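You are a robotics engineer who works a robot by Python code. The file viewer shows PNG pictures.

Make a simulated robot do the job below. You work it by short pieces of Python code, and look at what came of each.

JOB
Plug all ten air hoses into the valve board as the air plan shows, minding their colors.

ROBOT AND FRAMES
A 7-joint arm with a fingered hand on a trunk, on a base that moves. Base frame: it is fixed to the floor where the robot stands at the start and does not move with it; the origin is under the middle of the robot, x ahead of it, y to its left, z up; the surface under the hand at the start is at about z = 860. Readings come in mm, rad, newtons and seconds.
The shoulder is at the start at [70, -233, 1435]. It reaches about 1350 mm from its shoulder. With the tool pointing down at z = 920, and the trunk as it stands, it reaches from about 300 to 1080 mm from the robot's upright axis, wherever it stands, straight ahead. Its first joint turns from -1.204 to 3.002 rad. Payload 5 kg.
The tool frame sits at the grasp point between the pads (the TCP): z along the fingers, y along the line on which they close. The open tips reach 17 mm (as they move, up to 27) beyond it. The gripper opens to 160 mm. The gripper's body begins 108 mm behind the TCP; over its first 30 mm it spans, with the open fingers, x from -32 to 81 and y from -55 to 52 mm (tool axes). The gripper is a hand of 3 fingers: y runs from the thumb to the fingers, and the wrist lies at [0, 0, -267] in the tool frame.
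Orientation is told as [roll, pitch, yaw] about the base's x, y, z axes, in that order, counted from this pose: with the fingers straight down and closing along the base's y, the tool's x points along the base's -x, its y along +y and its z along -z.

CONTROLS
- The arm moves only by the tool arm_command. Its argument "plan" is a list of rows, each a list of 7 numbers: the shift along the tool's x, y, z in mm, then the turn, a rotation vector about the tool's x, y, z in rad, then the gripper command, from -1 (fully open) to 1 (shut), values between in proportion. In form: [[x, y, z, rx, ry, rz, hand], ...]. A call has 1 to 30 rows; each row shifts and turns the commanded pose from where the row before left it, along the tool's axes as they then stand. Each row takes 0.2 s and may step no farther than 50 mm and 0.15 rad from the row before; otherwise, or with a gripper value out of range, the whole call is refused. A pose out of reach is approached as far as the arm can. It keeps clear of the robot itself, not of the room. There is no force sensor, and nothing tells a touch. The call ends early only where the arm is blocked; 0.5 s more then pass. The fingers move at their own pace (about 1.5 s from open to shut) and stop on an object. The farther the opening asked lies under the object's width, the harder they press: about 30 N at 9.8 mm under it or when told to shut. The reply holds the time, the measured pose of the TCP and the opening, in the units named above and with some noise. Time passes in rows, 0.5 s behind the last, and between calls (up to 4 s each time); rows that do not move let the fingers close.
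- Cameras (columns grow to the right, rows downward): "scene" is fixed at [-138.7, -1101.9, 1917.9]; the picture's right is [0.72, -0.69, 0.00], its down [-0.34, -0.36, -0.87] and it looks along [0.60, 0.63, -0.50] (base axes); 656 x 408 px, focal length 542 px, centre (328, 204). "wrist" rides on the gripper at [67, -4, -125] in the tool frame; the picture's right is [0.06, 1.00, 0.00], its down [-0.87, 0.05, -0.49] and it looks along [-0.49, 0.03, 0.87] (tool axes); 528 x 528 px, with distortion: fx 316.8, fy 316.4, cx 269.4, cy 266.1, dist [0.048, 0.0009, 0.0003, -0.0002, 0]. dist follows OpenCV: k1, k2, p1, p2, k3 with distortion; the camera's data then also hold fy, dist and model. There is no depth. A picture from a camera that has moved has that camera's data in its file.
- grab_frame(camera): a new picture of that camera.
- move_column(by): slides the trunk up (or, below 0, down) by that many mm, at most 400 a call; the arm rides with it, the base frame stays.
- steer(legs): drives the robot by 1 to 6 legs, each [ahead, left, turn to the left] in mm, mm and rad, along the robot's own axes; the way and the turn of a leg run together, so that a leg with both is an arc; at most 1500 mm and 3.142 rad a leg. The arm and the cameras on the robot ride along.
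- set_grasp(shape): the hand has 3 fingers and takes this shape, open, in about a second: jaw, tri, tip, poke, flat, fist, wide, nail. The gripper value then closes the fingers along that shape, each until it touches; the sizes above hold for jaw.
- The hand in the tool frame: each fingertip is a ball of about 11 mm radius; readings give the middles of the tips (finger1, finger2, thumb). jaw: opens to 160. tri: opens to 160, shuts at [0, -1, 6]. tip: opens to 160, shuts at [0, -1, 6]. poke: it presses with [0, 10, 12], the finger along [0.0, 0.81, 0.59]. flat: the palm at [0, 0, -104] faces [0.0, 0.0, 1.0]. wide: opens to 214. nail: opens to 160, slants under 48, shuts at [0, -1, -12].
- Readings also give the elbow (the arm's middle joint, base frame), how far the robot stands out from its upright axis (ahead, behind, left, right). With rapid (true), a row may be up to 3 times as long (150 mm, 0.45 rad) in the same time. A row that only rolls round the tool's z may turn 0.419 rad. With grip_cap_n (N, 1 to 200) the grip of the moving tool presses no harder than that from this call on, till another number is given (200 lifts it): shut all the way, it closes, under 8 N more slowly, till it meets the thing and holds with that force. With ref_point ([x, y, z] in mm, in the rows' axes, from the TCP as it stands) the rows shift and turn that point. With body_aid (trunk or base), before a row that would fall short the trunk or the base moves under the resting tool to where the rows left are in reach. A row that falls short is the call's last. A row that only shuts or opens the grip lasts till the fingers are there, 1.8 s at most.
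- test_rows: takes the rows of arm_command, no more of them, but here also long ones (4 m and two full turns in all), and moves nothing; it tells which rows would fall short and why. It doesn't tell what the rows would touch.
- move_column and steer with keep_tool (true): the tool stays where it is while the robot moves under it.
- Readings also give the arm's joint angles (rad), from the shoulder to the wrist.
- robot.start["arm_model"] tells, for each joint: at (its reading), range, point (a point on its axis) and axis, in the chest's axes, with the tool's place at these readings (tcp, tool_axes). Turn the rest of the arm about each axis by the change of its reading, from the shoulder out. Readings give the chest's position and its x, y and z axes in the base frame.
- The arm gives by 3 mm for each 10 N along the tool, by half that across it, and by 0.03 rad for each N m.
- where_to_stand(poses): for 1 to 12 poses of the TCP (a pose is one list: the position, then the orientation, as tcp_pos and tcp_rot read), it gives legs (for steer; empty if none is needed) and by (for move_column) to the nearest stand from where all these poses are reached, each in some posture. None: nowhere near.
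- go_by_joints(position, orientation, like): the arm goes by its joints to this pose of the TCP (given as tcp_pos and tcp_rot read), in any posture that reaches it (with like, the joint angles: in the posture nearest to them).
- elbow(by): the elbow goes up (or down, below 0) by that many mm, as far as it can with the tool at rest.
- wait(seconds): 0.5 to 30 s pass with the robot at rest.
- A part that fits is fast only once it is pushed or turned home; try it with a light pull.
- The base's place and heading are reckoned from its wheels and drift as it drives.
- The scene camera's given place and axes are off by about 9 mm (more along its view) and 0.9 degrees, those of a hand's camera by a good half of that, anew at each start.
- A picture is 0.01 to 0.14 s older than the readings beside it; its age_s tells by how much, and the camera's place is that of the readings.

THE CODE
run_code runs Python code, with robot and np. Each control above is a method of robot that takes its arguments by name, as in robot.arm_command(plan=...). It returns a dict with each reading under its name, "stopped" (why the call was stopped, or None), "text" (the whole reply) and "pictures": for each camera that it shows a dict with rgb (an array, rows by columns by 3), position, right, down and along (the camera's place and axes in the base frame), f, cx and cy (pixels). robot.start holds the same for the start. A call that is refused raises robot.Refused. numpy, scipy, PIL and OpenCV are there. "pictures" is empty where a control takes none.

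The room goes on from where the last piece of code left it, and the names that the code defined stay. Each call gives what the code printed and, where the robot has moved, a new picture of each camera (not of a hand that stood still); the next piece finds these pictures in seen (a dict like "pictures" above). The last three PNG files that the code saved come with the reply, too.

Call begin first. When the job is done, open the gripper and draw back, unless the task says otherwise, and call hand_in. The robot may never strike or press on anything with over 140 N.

Request:
begin()

```text
The code runs in /workdir/runs/start0.
time_s: 0.0
tcp_pos: [728.0, -48.6, 1437.4]
tcp_rot: [0.001, -0.001, -0.001]
width: 159.9
shape: jaw
fingertips: [[14.2, 89.5, 6.8], [-15.0, 90.0, 6.7], [-0.2, -91.9, 4.6]]
joint angles: [2.327, 0.368, -1.911, 1.688, -1.461, 0.682, 1.234]
elbow: [469.8, -403.8, 1791.6]
trunk travel left (down, up): [-825.0, 115.0]
robot x, y, heading: [1.2, -0.3, 0.001]
stands out: [791.0, 280.0, 280.0, 496.0]
chest position: [6.4, -4.6, 1434.3]
chest axes: [[1.0, 0.0, -0.0044], [0.0, 1.0, 0.0027], [0.0044, -0.0027, 1.0]]
at 0 s; pictures: scene, wrist
```

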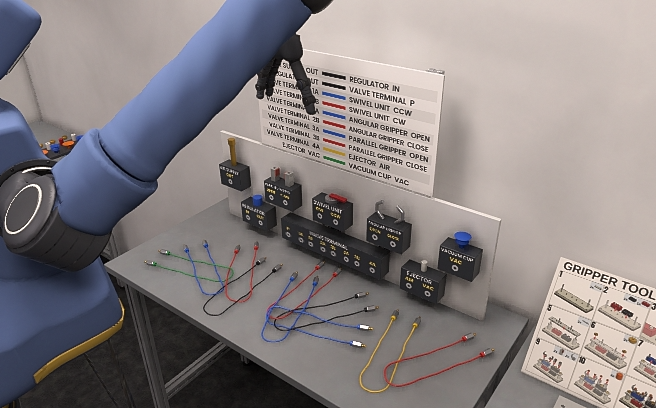

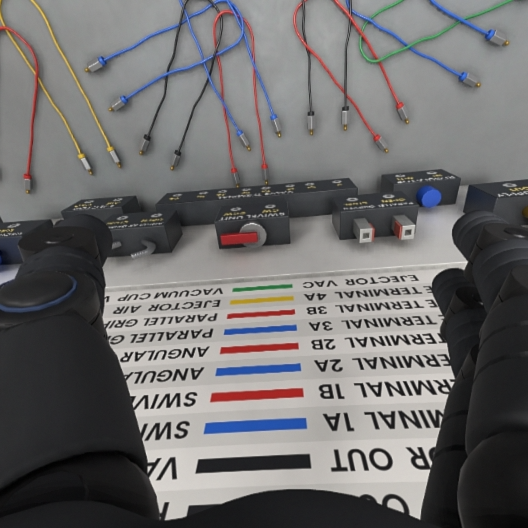

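```python
import numpy as np, cv2, json
from PIL import Image
print(robot.start.keys())
for k,v in robot.start.items():
    if k!='pictures': print(k, v)
for c,p in robot.start['pictures'].items():
    print(c, {k:(v if k!='rgb' else v.shape) for k,v in p.items()})
s=robot.start['pictures']['scene']['rgb']
Image.fromarray(s).crop((200,40,520,330)).resize((1280,1160),Image.LANCZOS).save('a.png')
Image.fromarray(s).crop((100,200,540,408)).resize((1540,728),Image.LANCZOS).save('b.png')
```

```text
dict_keys(['stopped', 'text', 'time_s', 'tcp_pos', 'tcp_rot', 'width', 'shape', 'fingertips', 'joint angles', 'elbow', 'trunk travel left (down, up)', 'robot x, y, heading', 'stands out', 'chest position', 'chest axes', 'pictures', 'arm_model'])
stopped None
text time_s: 0.0
tcp_pos: [728.0, -48.6, 1437.4]
tcp_rot: [0.001, -0.001, -0.001]
width: 159.9
shape: jaw
fingertips: [[14.2, 89.5, 6.8], [-15.0, 90.0, 6.7], [-0.2, -91.9, 4.6]]
joint angles: [2.327, 0.368, -1.911, 1.688, -1.461, 0.682, 1.234]
elbow: [469.8, -403.8, 1791.6]
trunk travel left (down, up): [-825.0, 115.0]
robot x, y, heading: [1.2, -0.3, 0.001]
stands out: [791.0, 280.0, 280.0, 496.0]
chest position: [6.4, -4.6, 1434.3]
chest axes: [[1.0, 0.0, -0.0044], [0.0, 1.0, 0.0027], [0.0044, -0.0027, 1.0]]
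time_s 0.0
tcp_pos [728.0, -48.6, 1437.4]
tcp_rot [0.001, -0.001, -0.001]
width 159.9
shape jaw
fingertips [[14.2, 89.5, 6.8], [-15.0, 90.0, 6.7], [-0.2, -91.9, 4.6]]
joint angles [2.327, 0.368, -1.911, 1.688, -1.461, 0.682, 1.234]
elbow [469.8, -403.8, 1791.6]
trunk travel left (down, up) [-825.0, 115.0]
robot x, y, heading [1.2, -0.3, 0.001]
stands out [791.0, 280.0, 280.0, 496.0]
chest position [6.4, -4.6, 1434.3]
chest axes [[1.0, 0.0, -0.0044], [0.0, 1.0, 0.0027], [0.0044, -0.0027, 1.0]]
arm_model {'at': [2.32617, 0.36896, -1.91201, 1.68738, -1.46084, 0.6826, 1.2336], 'range': [[-1.15192, 2.96706], [-0.40143, 2.56563], [-2.56563, 2.56563], [0.03491, 2.51327], [-1.46608, 1.46608], [-2.00713, 2.00713], [-3.00197, 3.00197]], 'point': [[63.6, -141.4, 1.2], [63.6, -229.3, 1.4], [177.6, -289.8, 109.8], [461.4, -397.8, 362.4], [656.3, -19.3, 350.1], [713.0, -39.3, 277.5], [713.4, -39.5, 222.5]], 'axis': [[0.0, -1.0, 0.0027], [0.6888, -0.002, -0.725], [0.6762, -0.3589, 0.6434], [-0.5616, 0.3142, 0.7655], [0.7271, -0.2542, 0.6378], [0.3309, 0.9437, -0.0011], [0.008, -0.004, -1.0]], 'slides': [False, False, False, False, False, False, False], 'tcp': [715.1, -40.4, 10.8], 'tool_axes': [[-1.0, 0.0, -0.008], [0.0, 1.0, -0.004], [0.008, -0.004, -1.0]]}
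scene {'position': array([ -138.7, -1101.9,  1917.9]), 'right': array([ 0.723 , -0.6909,  0.    ]), 'down': array([-0.3443, -0.3602, -0.867 ]), 'along': array([ 0.599 ,  0.6268, -0.4983]), 'f': 541.9, 'cx': 328.0, 'cy': 204.0, 'age_s': 0.04, 'rgb': (408, 656, 3)}
wrist {'position': array([ 660.7,  -51.3, 1562.9]), 'right': array([-6.280e-02,  9.981e-01,  5.000e-04]), 'down': array([0.8693, 0.0545, 0.4913]), 'along': array([ 0.4902,  0.0312, -0.8711]), 'f': 316.8, 'cx': 269.4, 'cy': 266.1, 'fy': 316.4, 'dist': array([ 0.048 ,  0.0009,  0.0003, -0.0002,  0.    ]), 'model': 'radial', 'age_s': 0.022, 'rgb': (528, 528, 3)}
at 0 s; pictures: a.png, b.png
```

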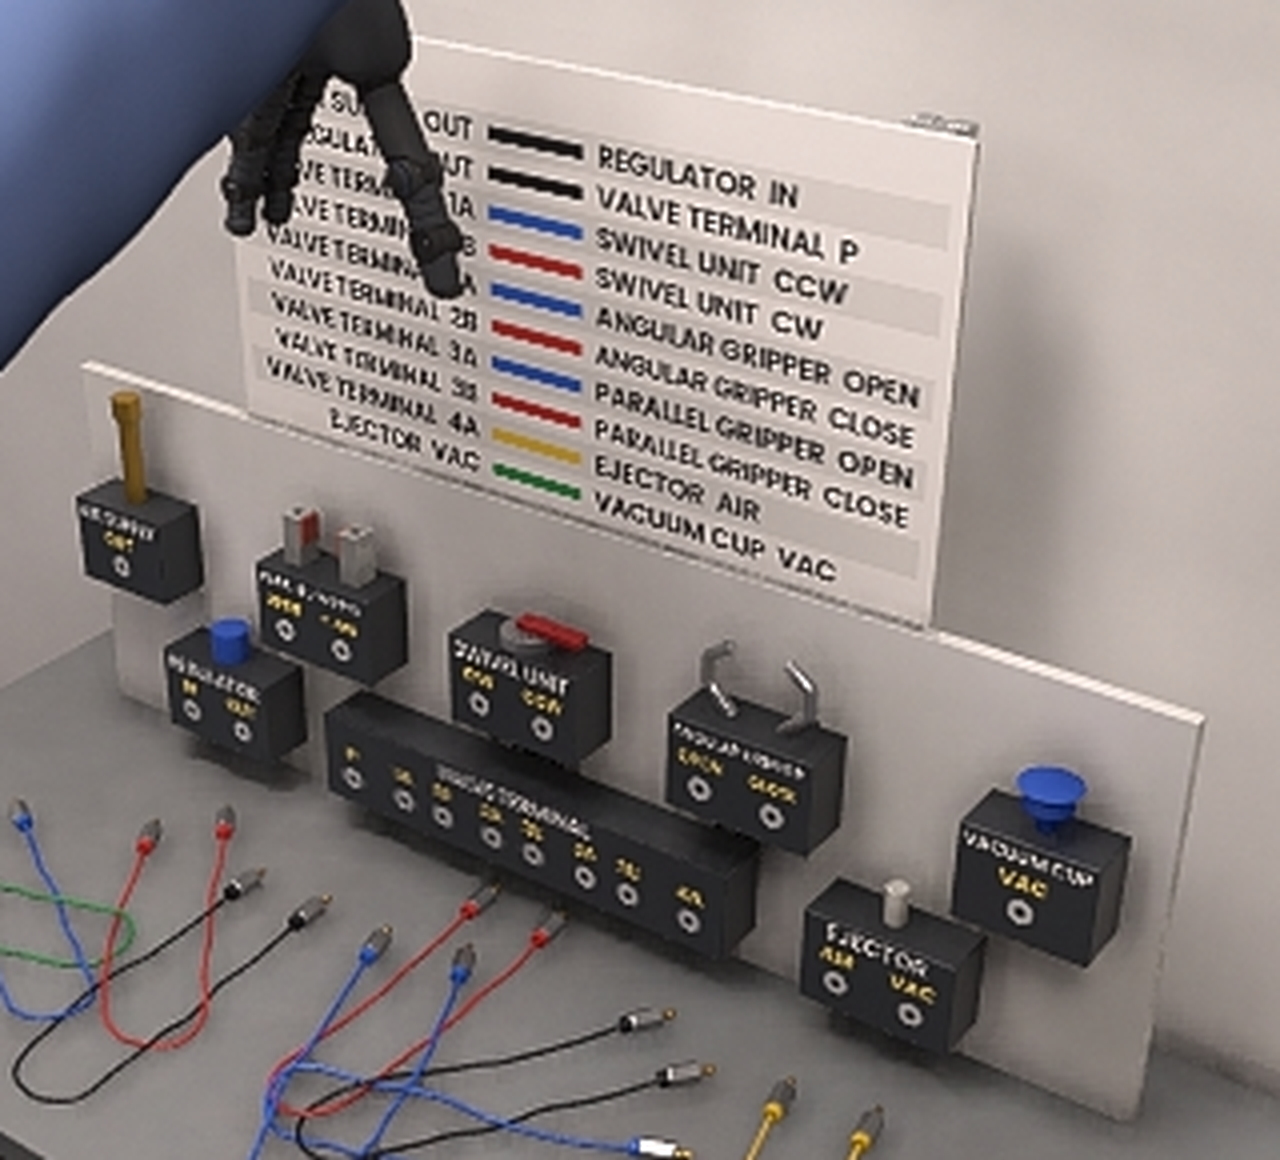

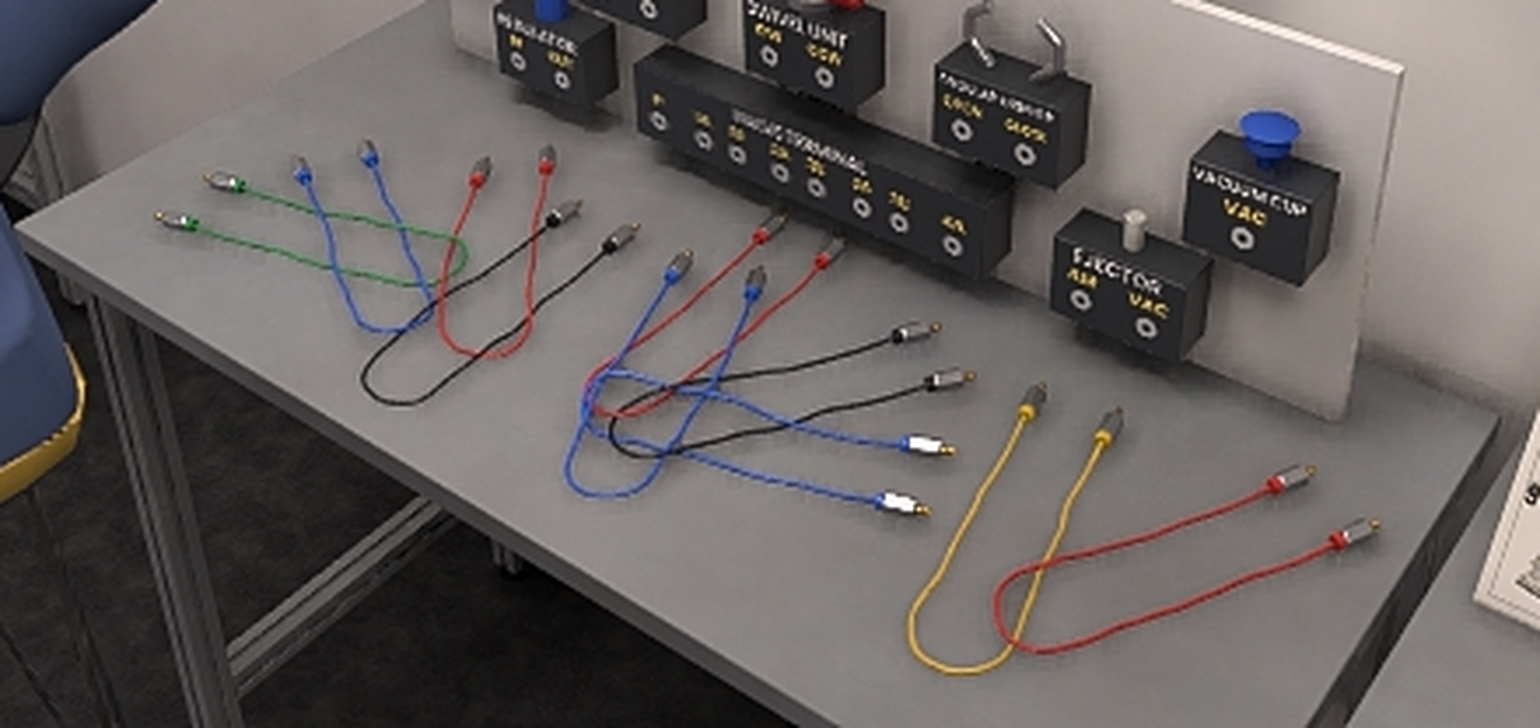

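```python
import os, pickle
print(os.getcwd())
lib = r'''
import numpy as np, cv2, pickle
from PIL import Image, ImageDraw
from scipy.spatial.transform import Rotation as Rot
np.set_printoptions(precision=3, suppress=True, linewidth=160)
R0=np.diag([-1.,1.,-1.])
def rpy2R(rpy): return Rot.from_euler('xyz',rpy).as_matrix()@R0
def R2rpy(R): return Rot.from_matrix(R@R0.T).as_euler('xyz')
def camR(c):
    M=np.stack([c['right'],c['down'],c['along']],1)
    u,s,vt=np.linalg.svd(M); return u@vt
def Kof(c): return np.array([[c['f'],0,c['cx']],[0,c.get('fy',c['f']),c['cy']],[0,0,1.]])
def Dof(c): return np.array(c.get('dist',np.zeros(5)),float)
def ray(c,uv):
    n=cv2.undistortPoints(np.array(uv,float).reshape(-1,1,2),Kof(c),Dof(c)).reshape(-1,2)
    d=np.c_[n,np.ones(len(n))]@camR(c).T
    d/=np.linalg.norm(d,axis=1,keepdims=True)
    return d[0] if np.ndim(uv)==1 else d
def proj(c,P):
    P=np.array(P,float); Q=(P.reshape(-1,3)-c['position'])@camR(c)
    x=Q[:,0]/Q[:,2]; y=Q[:,1]/Q[:,2]; k=Dof(c); r2=x*x+y*y
    g=1+k[0]*r2+k[1]*r2*r2
    xd=x*g+2*k[2]*x*y+k[3]*(r2+2*x*x); yd=y*g+k[2]*(r2+2*y*y)+2*k[3]*x*y
    K=Kof(c); uv=np.c_[K[0,0]*xd+K[0,2],K[1,1]*yd+K[1,2]]
    return uv[0] if P.ndim==1 else uv
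def onplane(c,uv,axis,val):
    d=ray(c,uv); o=np.array(c['position'])
    t=(val-o[axis])/d[...,axis]
    return o+d*t[...,None] if np.ndim(t) else o+d*t
def tri(obs):
    A=np.zeros((3,3)); b=np.zeros(3)
    for c,uv in obs:
        d=ray(c,uv); M=np.eye(3)-np.outer(d,d); A+=M; b+=M@c['position']
    P=np.linalg.solve(A,b)
    return P,[np.round(proj(c,P)-uv,1) for c,uv in obs]
def crop(img,box,s,name=None,grid=0):
    im=Image.fromarray(img).crop(box); im=im.resize((int(im.width*s),int(im.height*s)),Image.BICUBIC)
    if grid:
        d=ImageDraw.Draw(im)
        for x in range((box[0]//grid+1)*grid,box[2],grid):
            X=(x-box[0]+.5)*s; d.line([X,0,X,8],fill=(255,255,0)); d.text((X+2,8),str(x),fill=(255,255,0))
        for y in range((box[1]//grid+1)*grid,box[3],grid):
            Y=(y-box[1]+.5)*s; d.line([0,Y,8,Y],fill=(255,255,0)); d.text((10,Y-5),str(y),fill=(255,255,0))
    if name: im.save(name)
    return im
'''
open('lib.py','w').write(lib); exec(lib)
S0=robot.start['pictures']['scene']; W0=robot.start['pictures']['wrist']
def sc(x,y): return np.array([200+x/4-.5,40+y/4-.5])
for n,a,b in [('swivelCW',sc(479,704),(262,205)),('swivelCCW',sc(542,728),(240,206)),('regknob',sc(230,628),(430,198)),('yel1',np.array([100+1036/3.5,200+400/3.5]),(114,157)),('blk',sc(245,883),(345,119)),('red',sc(225,815),(404,114))]:
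    print(n, tri([(S0,a),(W0,np.array(b,float))]))
crop(W0['rgb'],(0,0,528,300),3,'a.png',grid=50)
```

```text
/workdir/runs/start0
swivelCW (array([ 829.253,  -51.91 , 1056.984]), [array([ 0.4, -0.1]), array([ 0.5, -0.7])])
swivelCCW (array([ 845.466,  -93.58 , 1043.513]), [array([-2.1,  0.8]), array([-2.3,  3.4])])
regknob (array([ 814.145,  245.105, 1009.482]), [array([0.9, 0. ]), array([ 1.5, -1.2])])
yel1 (array([ 819.333, -371.693,  864.848]), [array([-2.5,  1.2]), array([-1.9,  3.2])])
blk (array([707.94 , 102.783, 867.351]), [array([0.4, 0. ]), array([ 0.6, -0.6])])
red (array([712.678, 180.845, 900.573]), [array([-8.3, -1.5]), array([-14.2,  11.1])])
at 0 s; pictures: a.png
```

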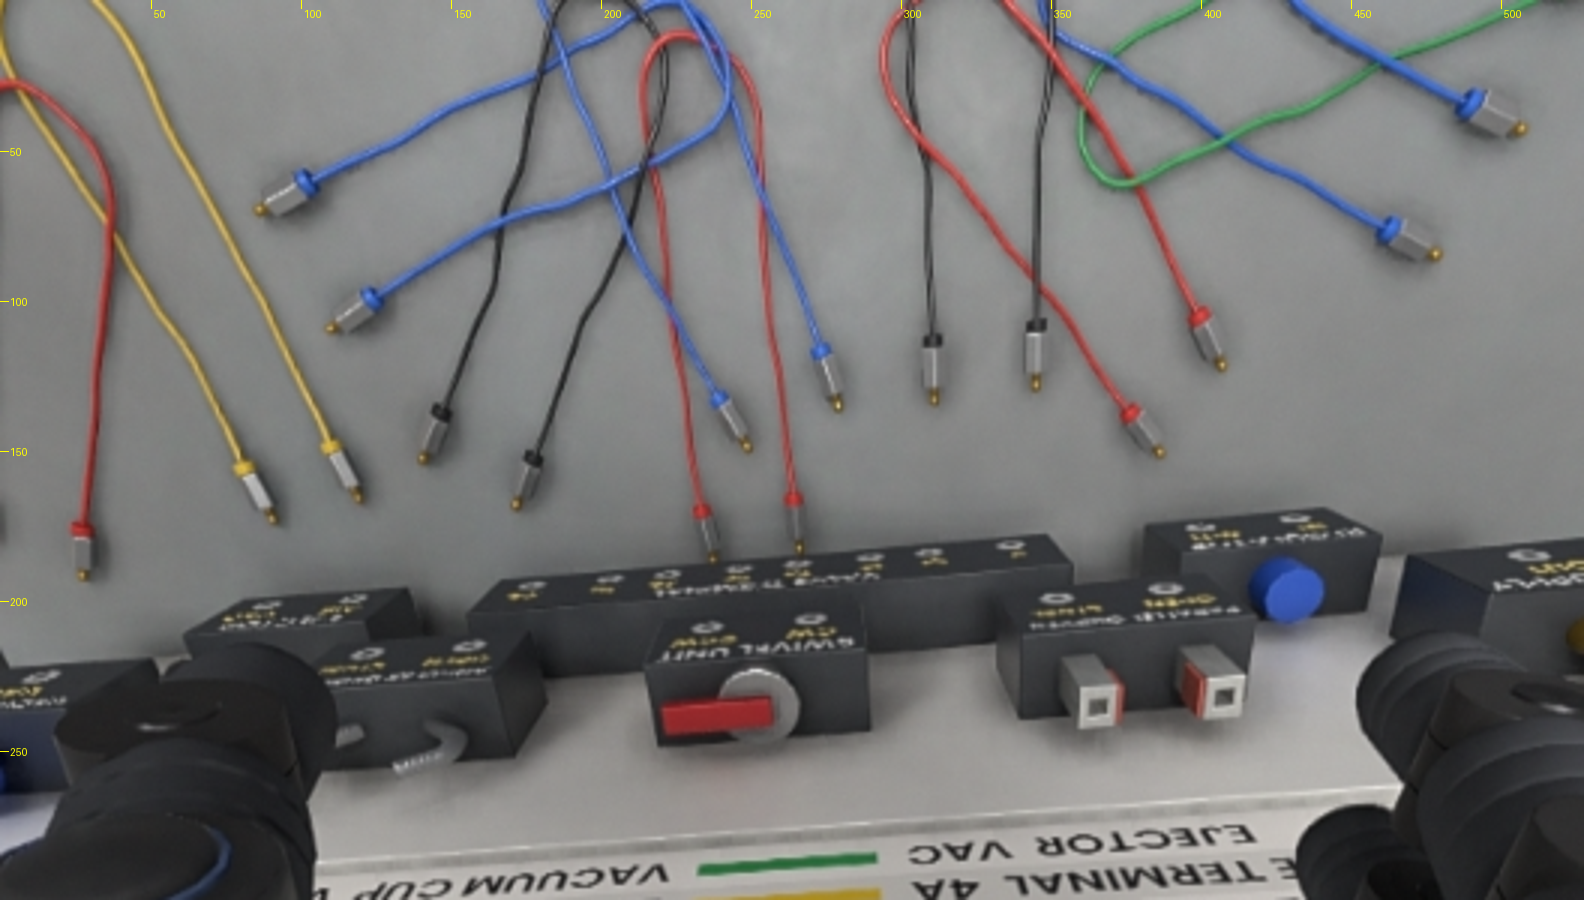

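```python
lib2 = r'''
class St: pass
try: G
except NameError:
    G=St(); G.grip=-1.0; G.log=[]; G.views=[]
def upd(r):
    if 'tcp_pos' in r:
        G.r=r; G.p=np.array(r['tcp_pos'],float); G.R=rpy2R(r['tcp_rot'])
    return r
def brief(r=None):
    r=r or G.r
    print('t',r['time_s'],'pos',r['tcp_pos'],'rot',r['tcp_rot'],'w',r['width'],'stop',r['stopped'],'q',r['joint angles'])
def rows_between(p0,Ra,p1,Rb,grip,step=40.,astep=0.12,nmin=1):
    d=p1-p0; rv=Rot.from_matrix(Ra.T@Rb).as_rotvec()
    n=max(nmin,int(np.ceil(np.linalg.norm(d)/step-1e-9)),int(np.ceil(np.linalg.norm(rv)/astep-1e-9)))
    rows=[]; R=Ra.copy(); dR=Rot.from_rotvec(rv/n).as_matrix()
    for i in range(n):
        rows.append([float(v) for v in np.r_[R.T@d/n,rv/n,grip]]); R=R@dR
    return rows
'''
open('lib2.py','w').write(lib2); exec(lib2)
P=[]
for i in range(6):
    r=upd(robot.wait(seconds=0.5)); P.append(r['tcp_pos']+r['tcp_rot'])
P=np.array(P); print(P.mean(0),P.std(0))
g=robot.grab_frame(camera='wrist'); print(g['text']); print(g.keys())
ims=[]
for sh in ['tip','tri','nail']:
    r=upd(robot.set_grasp(shape=sh)); print(sh,r['width'],r['fingertips'])
    for gv in [0.4,0.7,0.8,0.9,1.0]:
        r=upd(robot.arm_command(plan=[[0,0,0,0,0,0,gv]]*2)); print('  ',gv,r['width'],r['fingertips'])
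        if gv==0.8:
            ims.append(np.array(Image.fromarray(r['pictures']['wrist']['rgb'])))
            ims.append(np.array(crop(r['pictures']['scene']['rgb'],(230,20,340,130),4.8)))
print(r['text'])
Image.fromarray(np.vstack([np.hstack(ims[0::2]),np.hstack(ims[1::2])])).save('a.png')
```

```text
[ 728.1    -48.733 1437.1      0.001    0.001   -0.001] [0.    0.047 0.    0.    0.    0.   ]
taken
dict_keys(['stopped', 'text', 'taken', 'pictures'])
tip 159.9 [[14.2, 89.5, 6.8], [-15.0, 90.0, 6.7], [-0.2, -91.9, 4.6]]
   0.4 48.1 [[14.0, 33.9, 6.4], [-15.3, 35.4, 5.5], [0.6, -35.7, 5.4]]
   0.7 23.5 [[14.8, 21.8, 6.9], [-15.5, 21.1, 6.1], [0.0, -23.7, 4.9]]
   0.8 15.8 [[14.6, 17.6, 7.0], [-15.6, 18.4, 5.7], [-0.3, -20.0, 4.9]]
Traceback (most recent call last):
  File "code3", line 34, in <module>
    ims.append(np.array(Image.fromarray(r['pictures']['wrist']['rgb'])))
                                        ~~~~~~~~~~~~~^^^^^^^^^
KeyError: 'wrist'
at 10 s; pictures: scene, wrist
```

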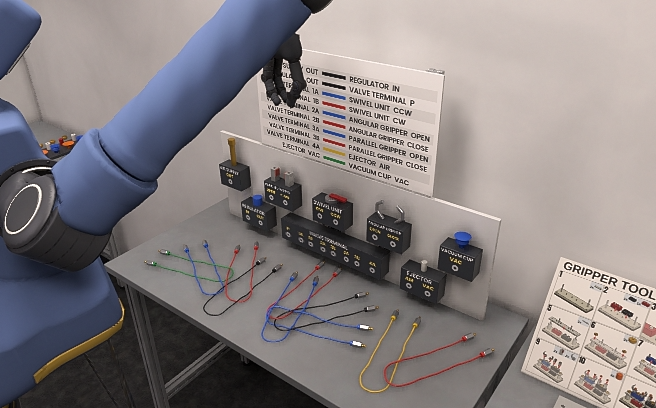

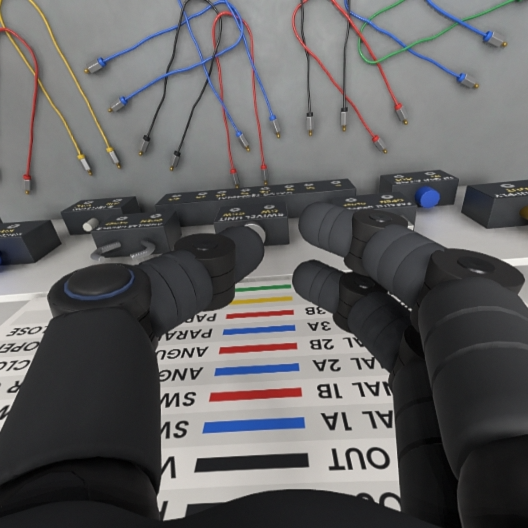

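```python
print(r['text'], r['pictures'].keys())
def snap(cam='wrist'):
    g=robot.grab_frame(camera=cam); return g['pictures'][cam]
ims=[]
for sh in ['jaw','tri','nail']:
    r=upd(robot.set_grasp(shape=sh)); print(sh,r['width'],r['fingertips'])
    for gv in [0.4,0.6,0.7,0.8,0.9,1.0]:
        r=upd(robot.arm_command(plan=[[0,0,0,0,0,0,gv]]*2)); print('  ',gv,r['width'],r['fingertips'])
        if gv==0.8:
            ims.append(snap()['rgb'])
            ims.append(np.array(crop(snap('scene')['rgb'],(230,20,340,130),4.8)))
Image.fromarray(np.vstack([np.hstack(ims[0::2]),np.hstack(ims[1::2])])).save('a.png')
```

```text
time_s: 10.0
tcp_pos: [727.3, -47.2, 1440.3]
tcp_rot: [0.001, 0.001, -0.001]
width: 15.8
shape: tip
fingertips: [[14.6, 17.6, 7.0], [-15.6, 18.4, 5.7], [-0.3, -20.0, 4.9]]
joint angles: [2.327, 0.368, -1.909, 1.688, -1.463, 0.686, 1.234]
elbow: [467.8, -403.5, 1795.3]
joints allow a turn about the tool's z of: [1.745, -4.538]
trunk travel left (down, up): [-825.0, 115.0]
robot x, y, heading: [1.2, -0.3, 0.001]
stands out: [790.0, 280.0, 280.0, 495.0]
chest position: [6.3, -4.6, 1434.3]
chest axes: [[1.0, 0.0, -0.0044], [0.0, 1.0, 0.0027], [0.0044, -0.0027, 1.0]] dict_keys([])
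jaw 150.2 [[14.9, 87.7, 6.4], [-15.5, 88.5, 7.0], [0.3, -89.1, 5.6]]
   0.4 49.6 [[15.1, 33.8, 6.2], [-14.9, 33.8, 6.2], [0.3, -36.0, 4.2]]
   0.6 30.7 [[15.3, 26.4, 5.9], [-15.3, 26.4, 6.2], [0.1, -27.7, 4.8]]
   0.7 24.2 [[15.0, 21.6, 6.0], [-14.7, 21.0, 6.4], [-0.3, -22.0, 3.8]]
   0.8 15.5 [[15.0, 18.2, 6.4], [-14.9, 18.1, 5.9], [-0.2, -20.2, 4.6]]
   0.9 8.6 [[14.8, 13.9, 6.0], [-14.8, 13.7, 5.9], [-0.9, -14.4, 3.3]]
   1.0 0.0 [[15.5, 4.1, 4.4], [-14.9, 4.0, 3.8], [-1.1, -3.6, 2.3]]
tri 159.3 [[14.6, 81.9, 9.1], [-14.4, 81.6, 9.7], [0.1, -87.0, 7.1]]
   0.4 47.7 [[14.9, 34.2, 5.9], [-14.9, 34.2, 5.8], [-0.1, -35.8, 5.0]]
   0.6 30.5 [[15.7, 25.5, 7.0], [-14.8, 25.9, 6.8], [-0.1, -28.5, 4.9]]
   0.7 23.0 [[14.4, 22.2, 6.4], [-15.6, 23.1, 7.0], [0.2, -23.7, 5.2]]
   0.8 16.6 [[15.0, 19.2, 6.6], [-15.0, 18.9, 6.3], [-0.3, -20.3, 5.3]]
   0.9 8.4 [[14.4, 15.5, 6.4], [-15.2, 15.1, 6.1], [0.2, -16.6, 4.3]]
   1.0 0.3 [[15.3, 5.0, 5.1], [-15.6, 5.1, 5.1], [-0.2, -3.3, 2.8]]
nail 149.7 [[14.8, 83.2, 9.7], [-15.5, 83.0, 9.0], [0.5, -86.8, 7.5]]
   0.4 48.5 [[15.3, 34.3, -11.7], [-15.0, 33.6, -12.4], [0.2, -36.3, -12.3]]
   0.6 31.5 [[15.3, 26.2, -11.9], [-14.7, 26.0, -12.2], [0.1, -28.3, -13.2]]
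   0.7 23.5 [[15.4, 22.3, -11.7], [-14.9, 21.6, -12.3], [0.4, -23.5, -13.1]]
   0.8 16.9 [[15.1, 17.5, -12.4], [-14.6, 17.5, -11.4], [0.5, -20.2, -13.5]]
   0.9 7.1 [[15.2, 11.6, -12.8], [-15.2, 12.1, -13.9], [0.3, -13.0, -14.7]]
   1.0 0.1 [[14.9, 4.3, -13.5], [-14.9, 3.9, -14.1], [-0.1, -4.8, -17.4]]
at 40 s; pictures: scene, wrist, a.png
```

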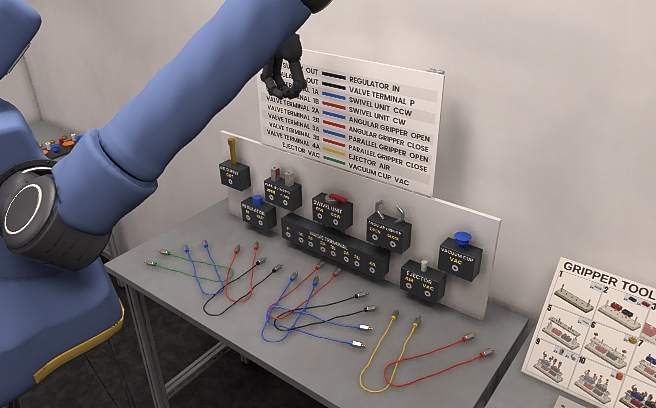

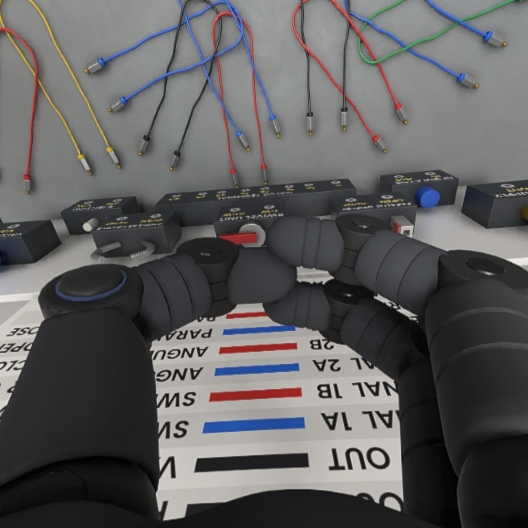

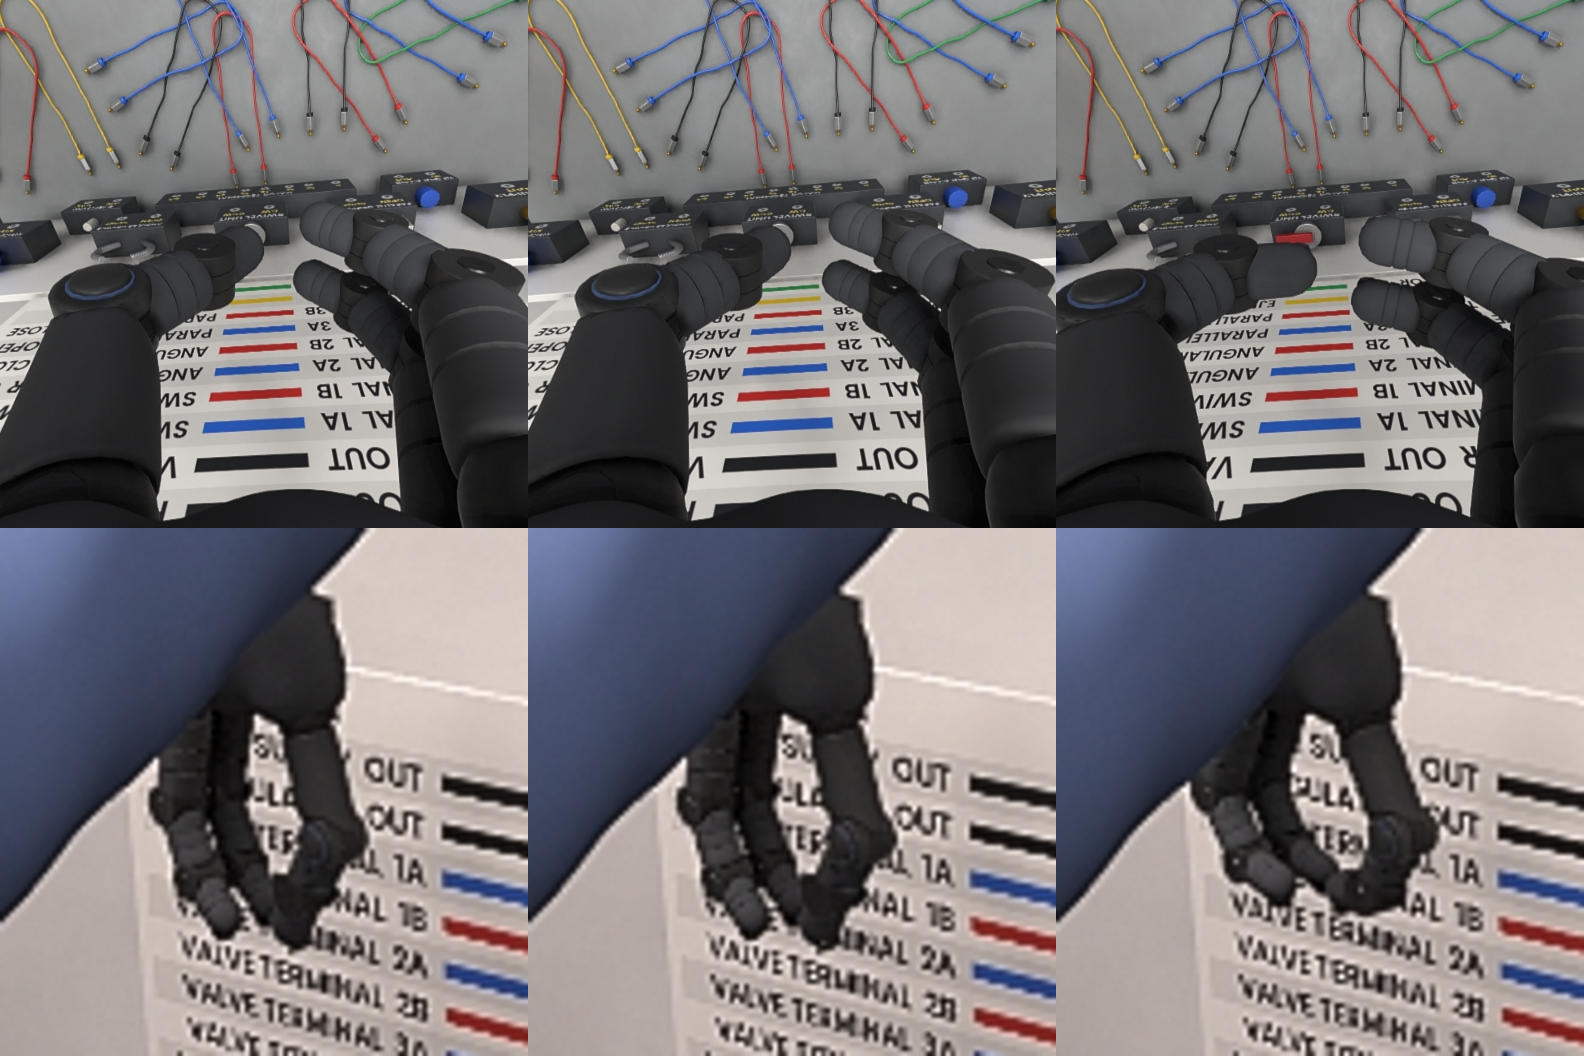

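```python
lib3 = r'''
def snap(cam='wrist'):
    g=robot.grab_frame(camera=cam); c=dict(g['pictures'][cam]); return c
def cmd(rows,**kw):
    for i in range(0,len(rows),30):
        r=upd(robot.arm_command(plan=rows[i:i+30],**kw))
        if r['stopped']:
            print('STOPPED',r['stopped']); return r
    return r
def still(s=0.5): return upd(robot.wait(seconds=s))
def view(name=None):
    c=snap(); c['p']=G.p.copy(); c['R']=G.R.copy(); c['tips']=np.array(G.r['fingertips']); c['q']=G.r['joint angles']; c['name']=name
    G.views.append(c); return c
def go(p,R=None,grip=None,step=40.,astep=0.12,**kw):
    if R is None: R=G.R
    R=np.array(R,float)
    if R.shape==(3,): R=rpy2R(R)
    if grip is not None: G.grip=grip
    return cmd(rows_between(G.p,G.R,np.array(p,float),R,G.grip,step,astep),**kw)
def err(p,R):
    R=np.array(R,float)
    if R.shape==(3,): R=rpy2R(R)
    return np.array(p)-G.p, Rot.from_matrix(R@G.R.T).as_rotvec()
'''
open('lib3.py','w').write(lib3); exec(lib3)
brief()
upd(robot.set_grasp(shape='jaw')); brief()
G.grip=-1
go([600,-48,1437],[0,0,0]); brief()
still(); brief()
t=robot.test_rows(plan=rows_between(G.p,G.R,np.array([560,-48,1150.]),rpy2R([0,0,0]),-1)); print(t['text'])
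```

```text
t 39.6 pos [727.3, -47.2, 1440.4] rot [0.001, 0.001, -0.001] w 0.1 stop None q [2.327, 0.368, -1.909, 1.688, -1.463, 0.686, 1.234]
t 42.8 pos [727.3, -47.2, 1440.3] rot [0.001, 0.001, -0.001] w 159.2 stop None q [2.327, 0.368, -1.909, 1.688, -1.463, 0.686, 1.234]
t 44.2 pos [599.2, -47.3, 1436.2] rot [0.001, -0.001, -0.001] w 159.1 stop None q [2.531, 0.424, -1.998, 2.021, -1.196, 0.777, 1.555]
t 44.7 pos [597.5, -46.9, 1435.6] rot [0.003, 0.001, -0.001] w 159.1 stop None q [2.531, 0.426, -1.998, 2.021, -1.197, 0.777, 1.553]
every row is in reach
fingertips at the last pose, as now bent (base frame): [[547.0, 40.0, 1144.0], [577.0, 40.0, 1144.0], [562.0, -142.0, 1146.0]]
at 45 s; pictures: scene, wrist
```

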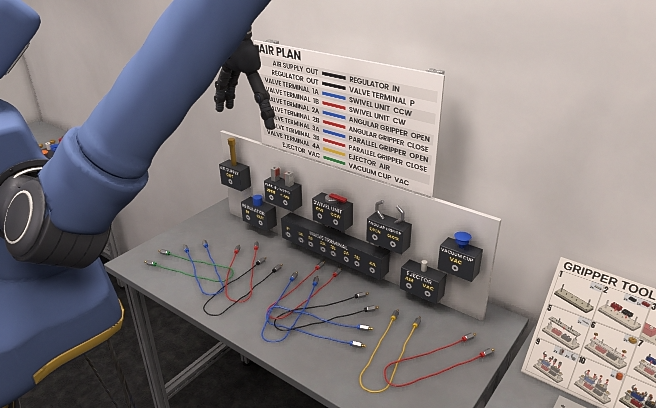

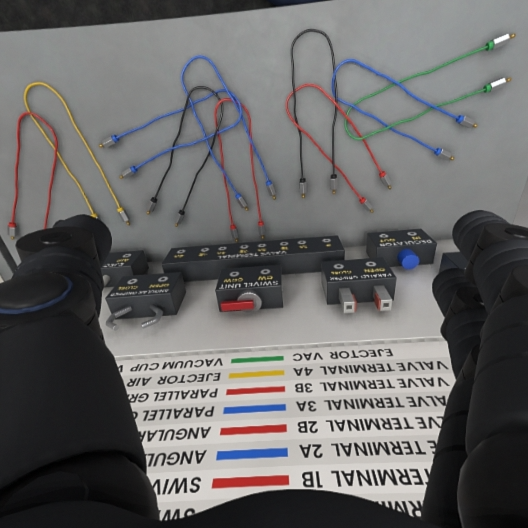

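```python
v=view('high')
go([580,-48,1200],[0,0,0]); brief(); still(); brief(); view('m0')
go([660,-48,1100],[0,-0.6,0]); brief(); still(); brief(); c=view('b0'); print(G.r['text'])
Image.fromarray(np.hstack([G.views[-2]['rgb'],G.views[-1]['rgb']])).resize((2112,1056),Image.BICUBIC).save('a.png')
```

```text
t 46.5 pos [581.4, -49.4, 1199.7] rot [-0.001, 0.001, -0.001] w 159.1 stop None q [2.241, 0.414, -2.087, 2.218, -1.037, 0.356, 1.742]
t 47.0 pos [582.9, -47.8, 1200.0] rot [-0.003, 0.0, -0.001] w 159.1 stop None q [2.241, 0.408, -2.089, 2.217, -1.04, 0.354, 1.742]
t 48.6 pos [659.8, -49.5, 1100.4] rot [0.007, -0.599, -0.003] w 159.1 stop None q [2.091, 0.26, -2.236, 2.344, -1.094, -0.524, 1.984]
t 49.1 pos [659.8, -49.1, 1100.5] rot [0.004, -0.6, -0.004] w 159.1 stop None q [2.091, 0.258, -2.238, 2.342, -1.094, -0.525, 1.984]
time_s: 49.1
tcp_pos: [659.8, -49.1, 1100.5]
tcp_rot: [0.004, -0.6, -0.004]
width: 159.1
shape: jaw
fingertips: [[15.5, 89.8, 6.5], [-15.2, 90.3, 6.3], [0.1, -92.1, 4.8]]
joint angles: [2.091, 0.258, -2.238, 2.342, -1.094, -0.525, 1.984]
elbow: [561.9, -346.2, 1687.6]
trunk travel left (down, up): [-825.0, 115.0]
robot x, y, heading: [1.2, -0.3, 0.001]
stands out: [692.0, 280.0, 280.0, 450.0]
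chest position: [6.3, -3.4, 1434.5]
chest axes: [[1.0, 0.0001, -0.0044], [-0.0001, 1.0, 0.0024], [0.0044, -0.0024, 1.0]]
at 49 s; pictures: scene, wrist
```

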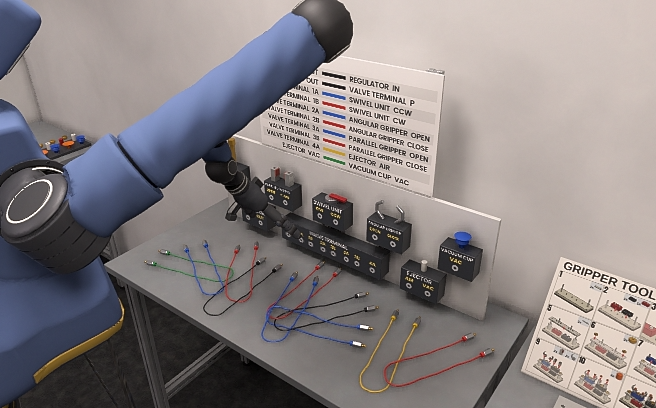

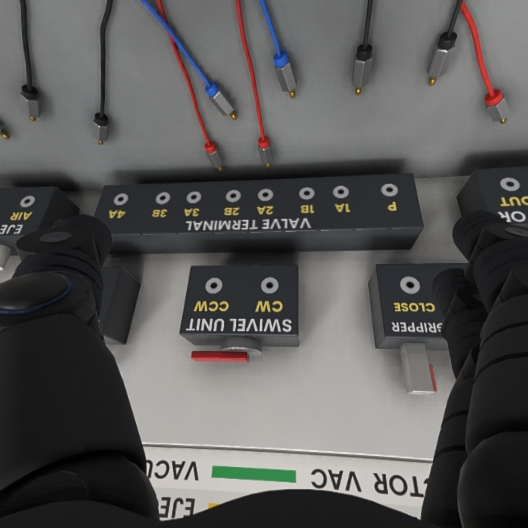

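```python
def ok(p,R):
    R=np.array(R,float)
    if R.shape==(3,): R=rpy2R(R)
    t=robot.test_rows(plan=rows_between(G.p,G.R,np.array(p,float),R,G.grip,step=60,astep=.2)[:30]); 
    g='every row is in reach' in t['text']
    if not g: print(t['text'])
    return g
n0=len(G.views)
for p,rp in [([690,100,1060],[0,-0.6,0]),([670,240,1060],[0,-0.6,0]),([660,340,1080],[0,-0.6,0.1]),([690,200,1000],[0,-0.7,-0.2]),([700,20,1000],[0,-0.7,0.0]),([700,-100,1000],[0,-0.7,0.0])]:
    if not ok(p,rp): break
    go(p,rp); still(1.0); brief(); view()
ims=[np.rot90(v['rgb'],2) for v in G.views[n0:]]
while len(ims)<6: ims.append(ims[-1]*0)
Image.fromarray(np.vstack([np.hstack(ims[:3]),np.hstack(ims[3:])])).save('a.png')
```

```text
t 51.4 pos [688.6, 101.1, 1058.7] rot [-0.001, -0.598, 0.005] w 159.1 stop None q [1.983, -0.003, -2.164, 2.091, -1.129, -0.454, 2.044]
t 54.3 pos [670.9, 236.8, 1059.0] rot [-0.004, -0.604, 0.006] w 159.1 stop None q [1.963, -0.229, -2.079, 1.899, -1.203, -0.342, 2.114]
t 56.5 pos [660.9, 341.9, 1081.3] rot [0.004, -0.595, 0.096] w 159.1 stop None q [1.97, -0.335, -2.009, 1.752, -1.185, -0.278, 1.995]
t 59.0 pos [690.1, 199.8, 1001.0] rot [0.001, -0.708, -0.196] w 159.1 stop None q [1.883, -0.312, -2.199, 1.841, -1.293, -0.412, 2.374]
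t 61.5 pos [697.3, 18.2, 998.4] rot [-0.001, -0.699, -0.011] w 159.1 stop None q [1.937, 0.021, -2.344, 2.155, -1.075, -0.693, 2.1]
t 63.7 pos [701.8, -100.3, 1002.1] rot [0.002, -0.699, 0.005] w 159.1 stop None q [1.965, 0.265, -2.456, 2.257, -0.902, -0.813, 1.833]
at 64 s; pictures: scene, wrist, a.png
```

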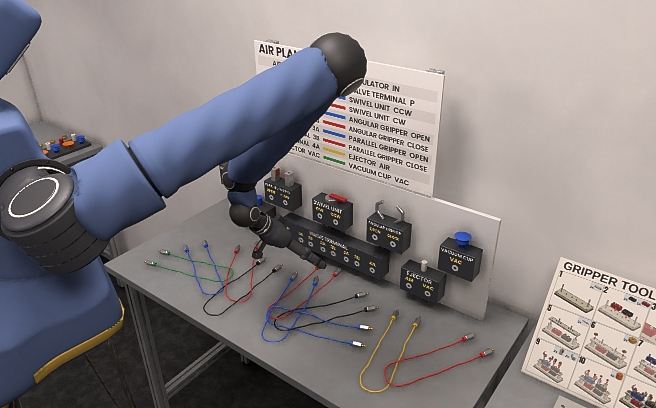

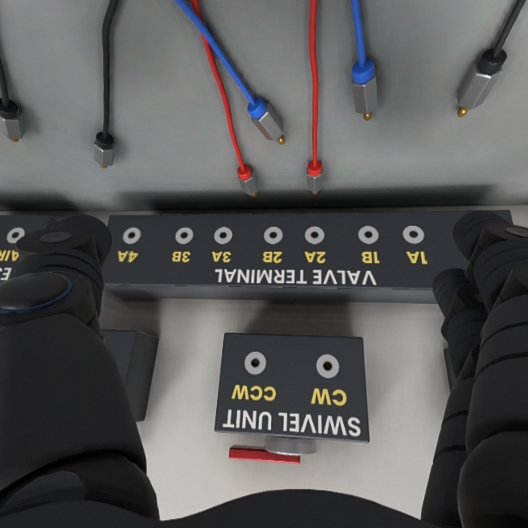

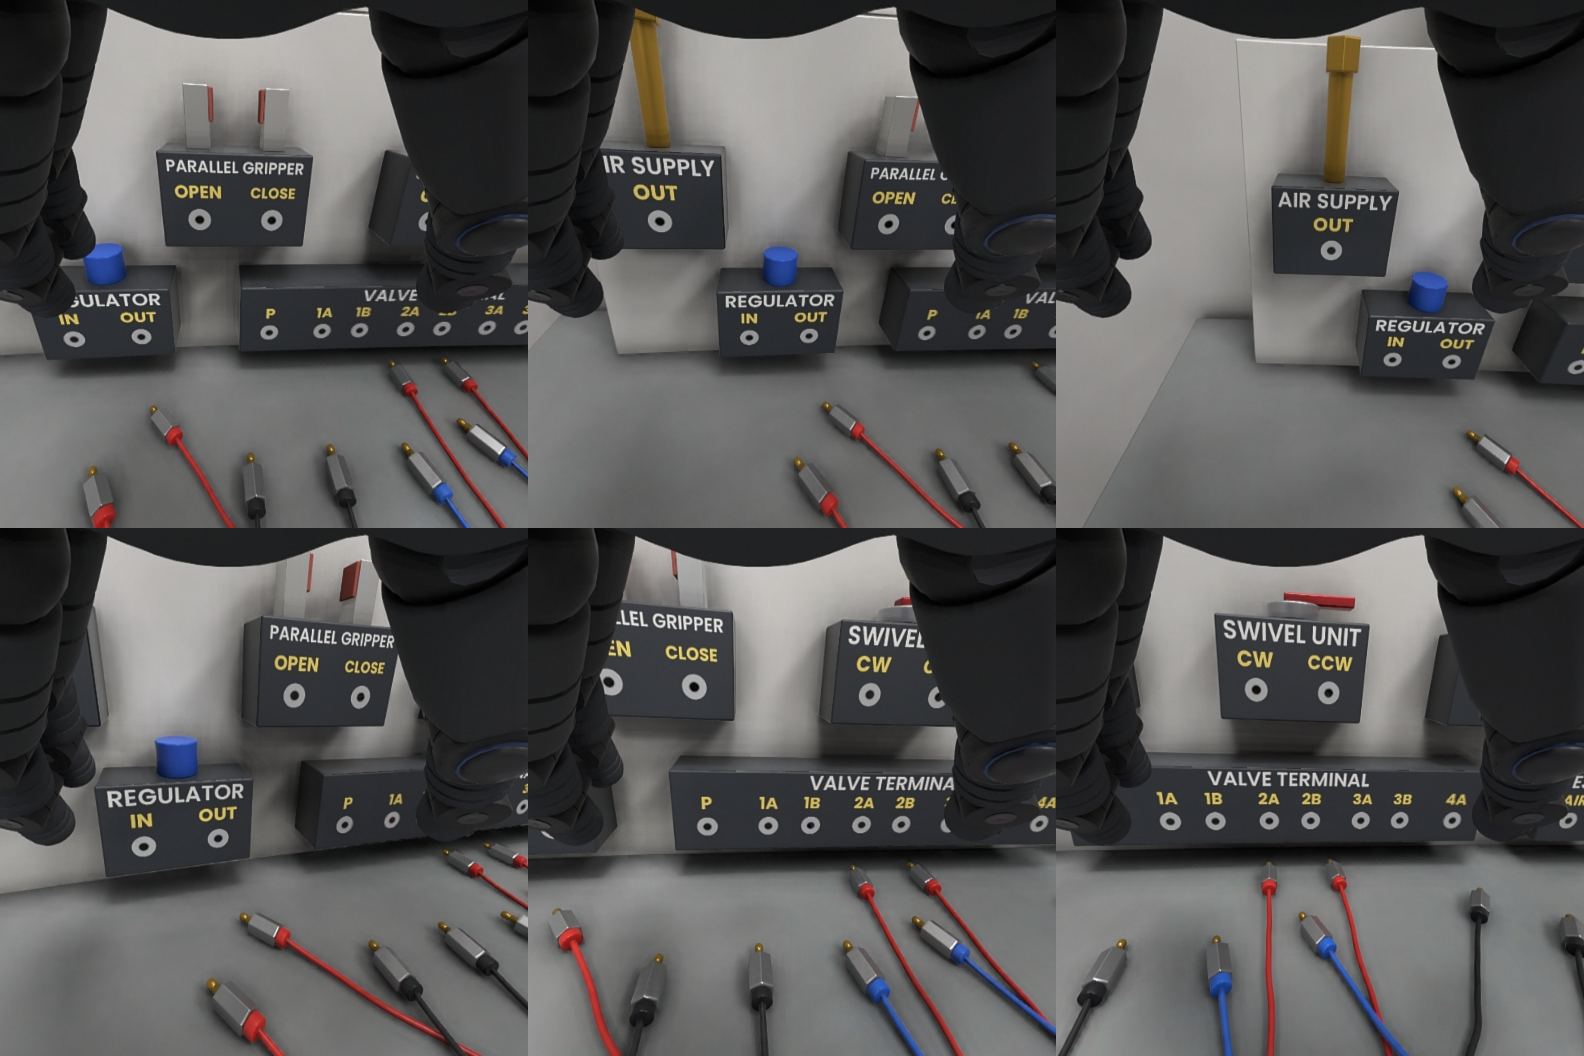

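```python
n0=len(G.views)
for p,rp in [([720,-200,1020],[0,-0.6,0]),([710,-290,1060],[0,-0.6,0.0]),([720,-400,1040],[0,-0.6,0.0]),([700,-470,1060],[0,-0.5,0.25]),([680,-330,1150],[0,-0.4,-0.2]),([700,-200,1100],[0,-0.3,0.3])]:
    if not ok(p,rp): break
    go(p,rp); still(1.0); brief(); view(); print('  elbow',G.r['elbow'])
ims=[np.rot90(v['rgb'],2) for v in G.views[n0:]]
while len(ims)<6: ims.append(ims[-1]*0)
Image.fromarray(np.vstack([np.hstack(ims[:3]),np.hstack(ims[3:])])).save('a.png')
```

```text
t 65.9 pos [719.2, -198.9, 1020.2] rot [-0.001, -0.6, -0.004] w 159.1 stop None q [2.054, 0.525, -2.52, 2.248, -0.737, -0.654, 1.48]
  elbow [520.6, -498.2, 1639.6]
t 68.5 pos [711.7, -289.5, 1059.4] rot [-0.001, -0.6, 0.006] w 159.1 stop None q [2.168, 0.778, -2.564, 2.293, -0.712, -0.592, 1.23]
  elbow [430.2, -613.1, 1643.2]
t 70.7 pos [718.7, -400.1, 1038.8] rot [0.005, -0.6, -0.004] w 159.1 stop None q [2.103, 1.112, -2.48, 2.213, -0.721, -0.55, 0.866]
  elbow [320.1, -727.2, 1545.9]
t 73.4 pos [699.6, -471.3, 1062.4] rot [-0.008, -0.502, 0.249] w 159.1 stop None q [1.953, 1.367, -2.138, 2.129, -0.916, -0.272, 0.415]
  elbow [214.3, -778.2, 1470.4]
t 75.9 pos [679.3, -328.6, 1150.8] rot [0.004, -0.395, -0.199] w 159.1 stop None q [2.066, 0.976, -2.056, 2.281, -1.299, -0.236, 1.454]
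  elbow [380.7, -678.5, 1581.6]
t 78.3 pos [700.5, -199.7, 1098.4] rot [-0.002, -0.296, 0.304] w 159.1 stop None q [1.937, 0.796, -2.03, 2.176, -1.122, -0.159, 1.028]
  elbow [463.7, -611.7, 1567.8]
at 78 s; pictures: scene, wrist, a.png
```

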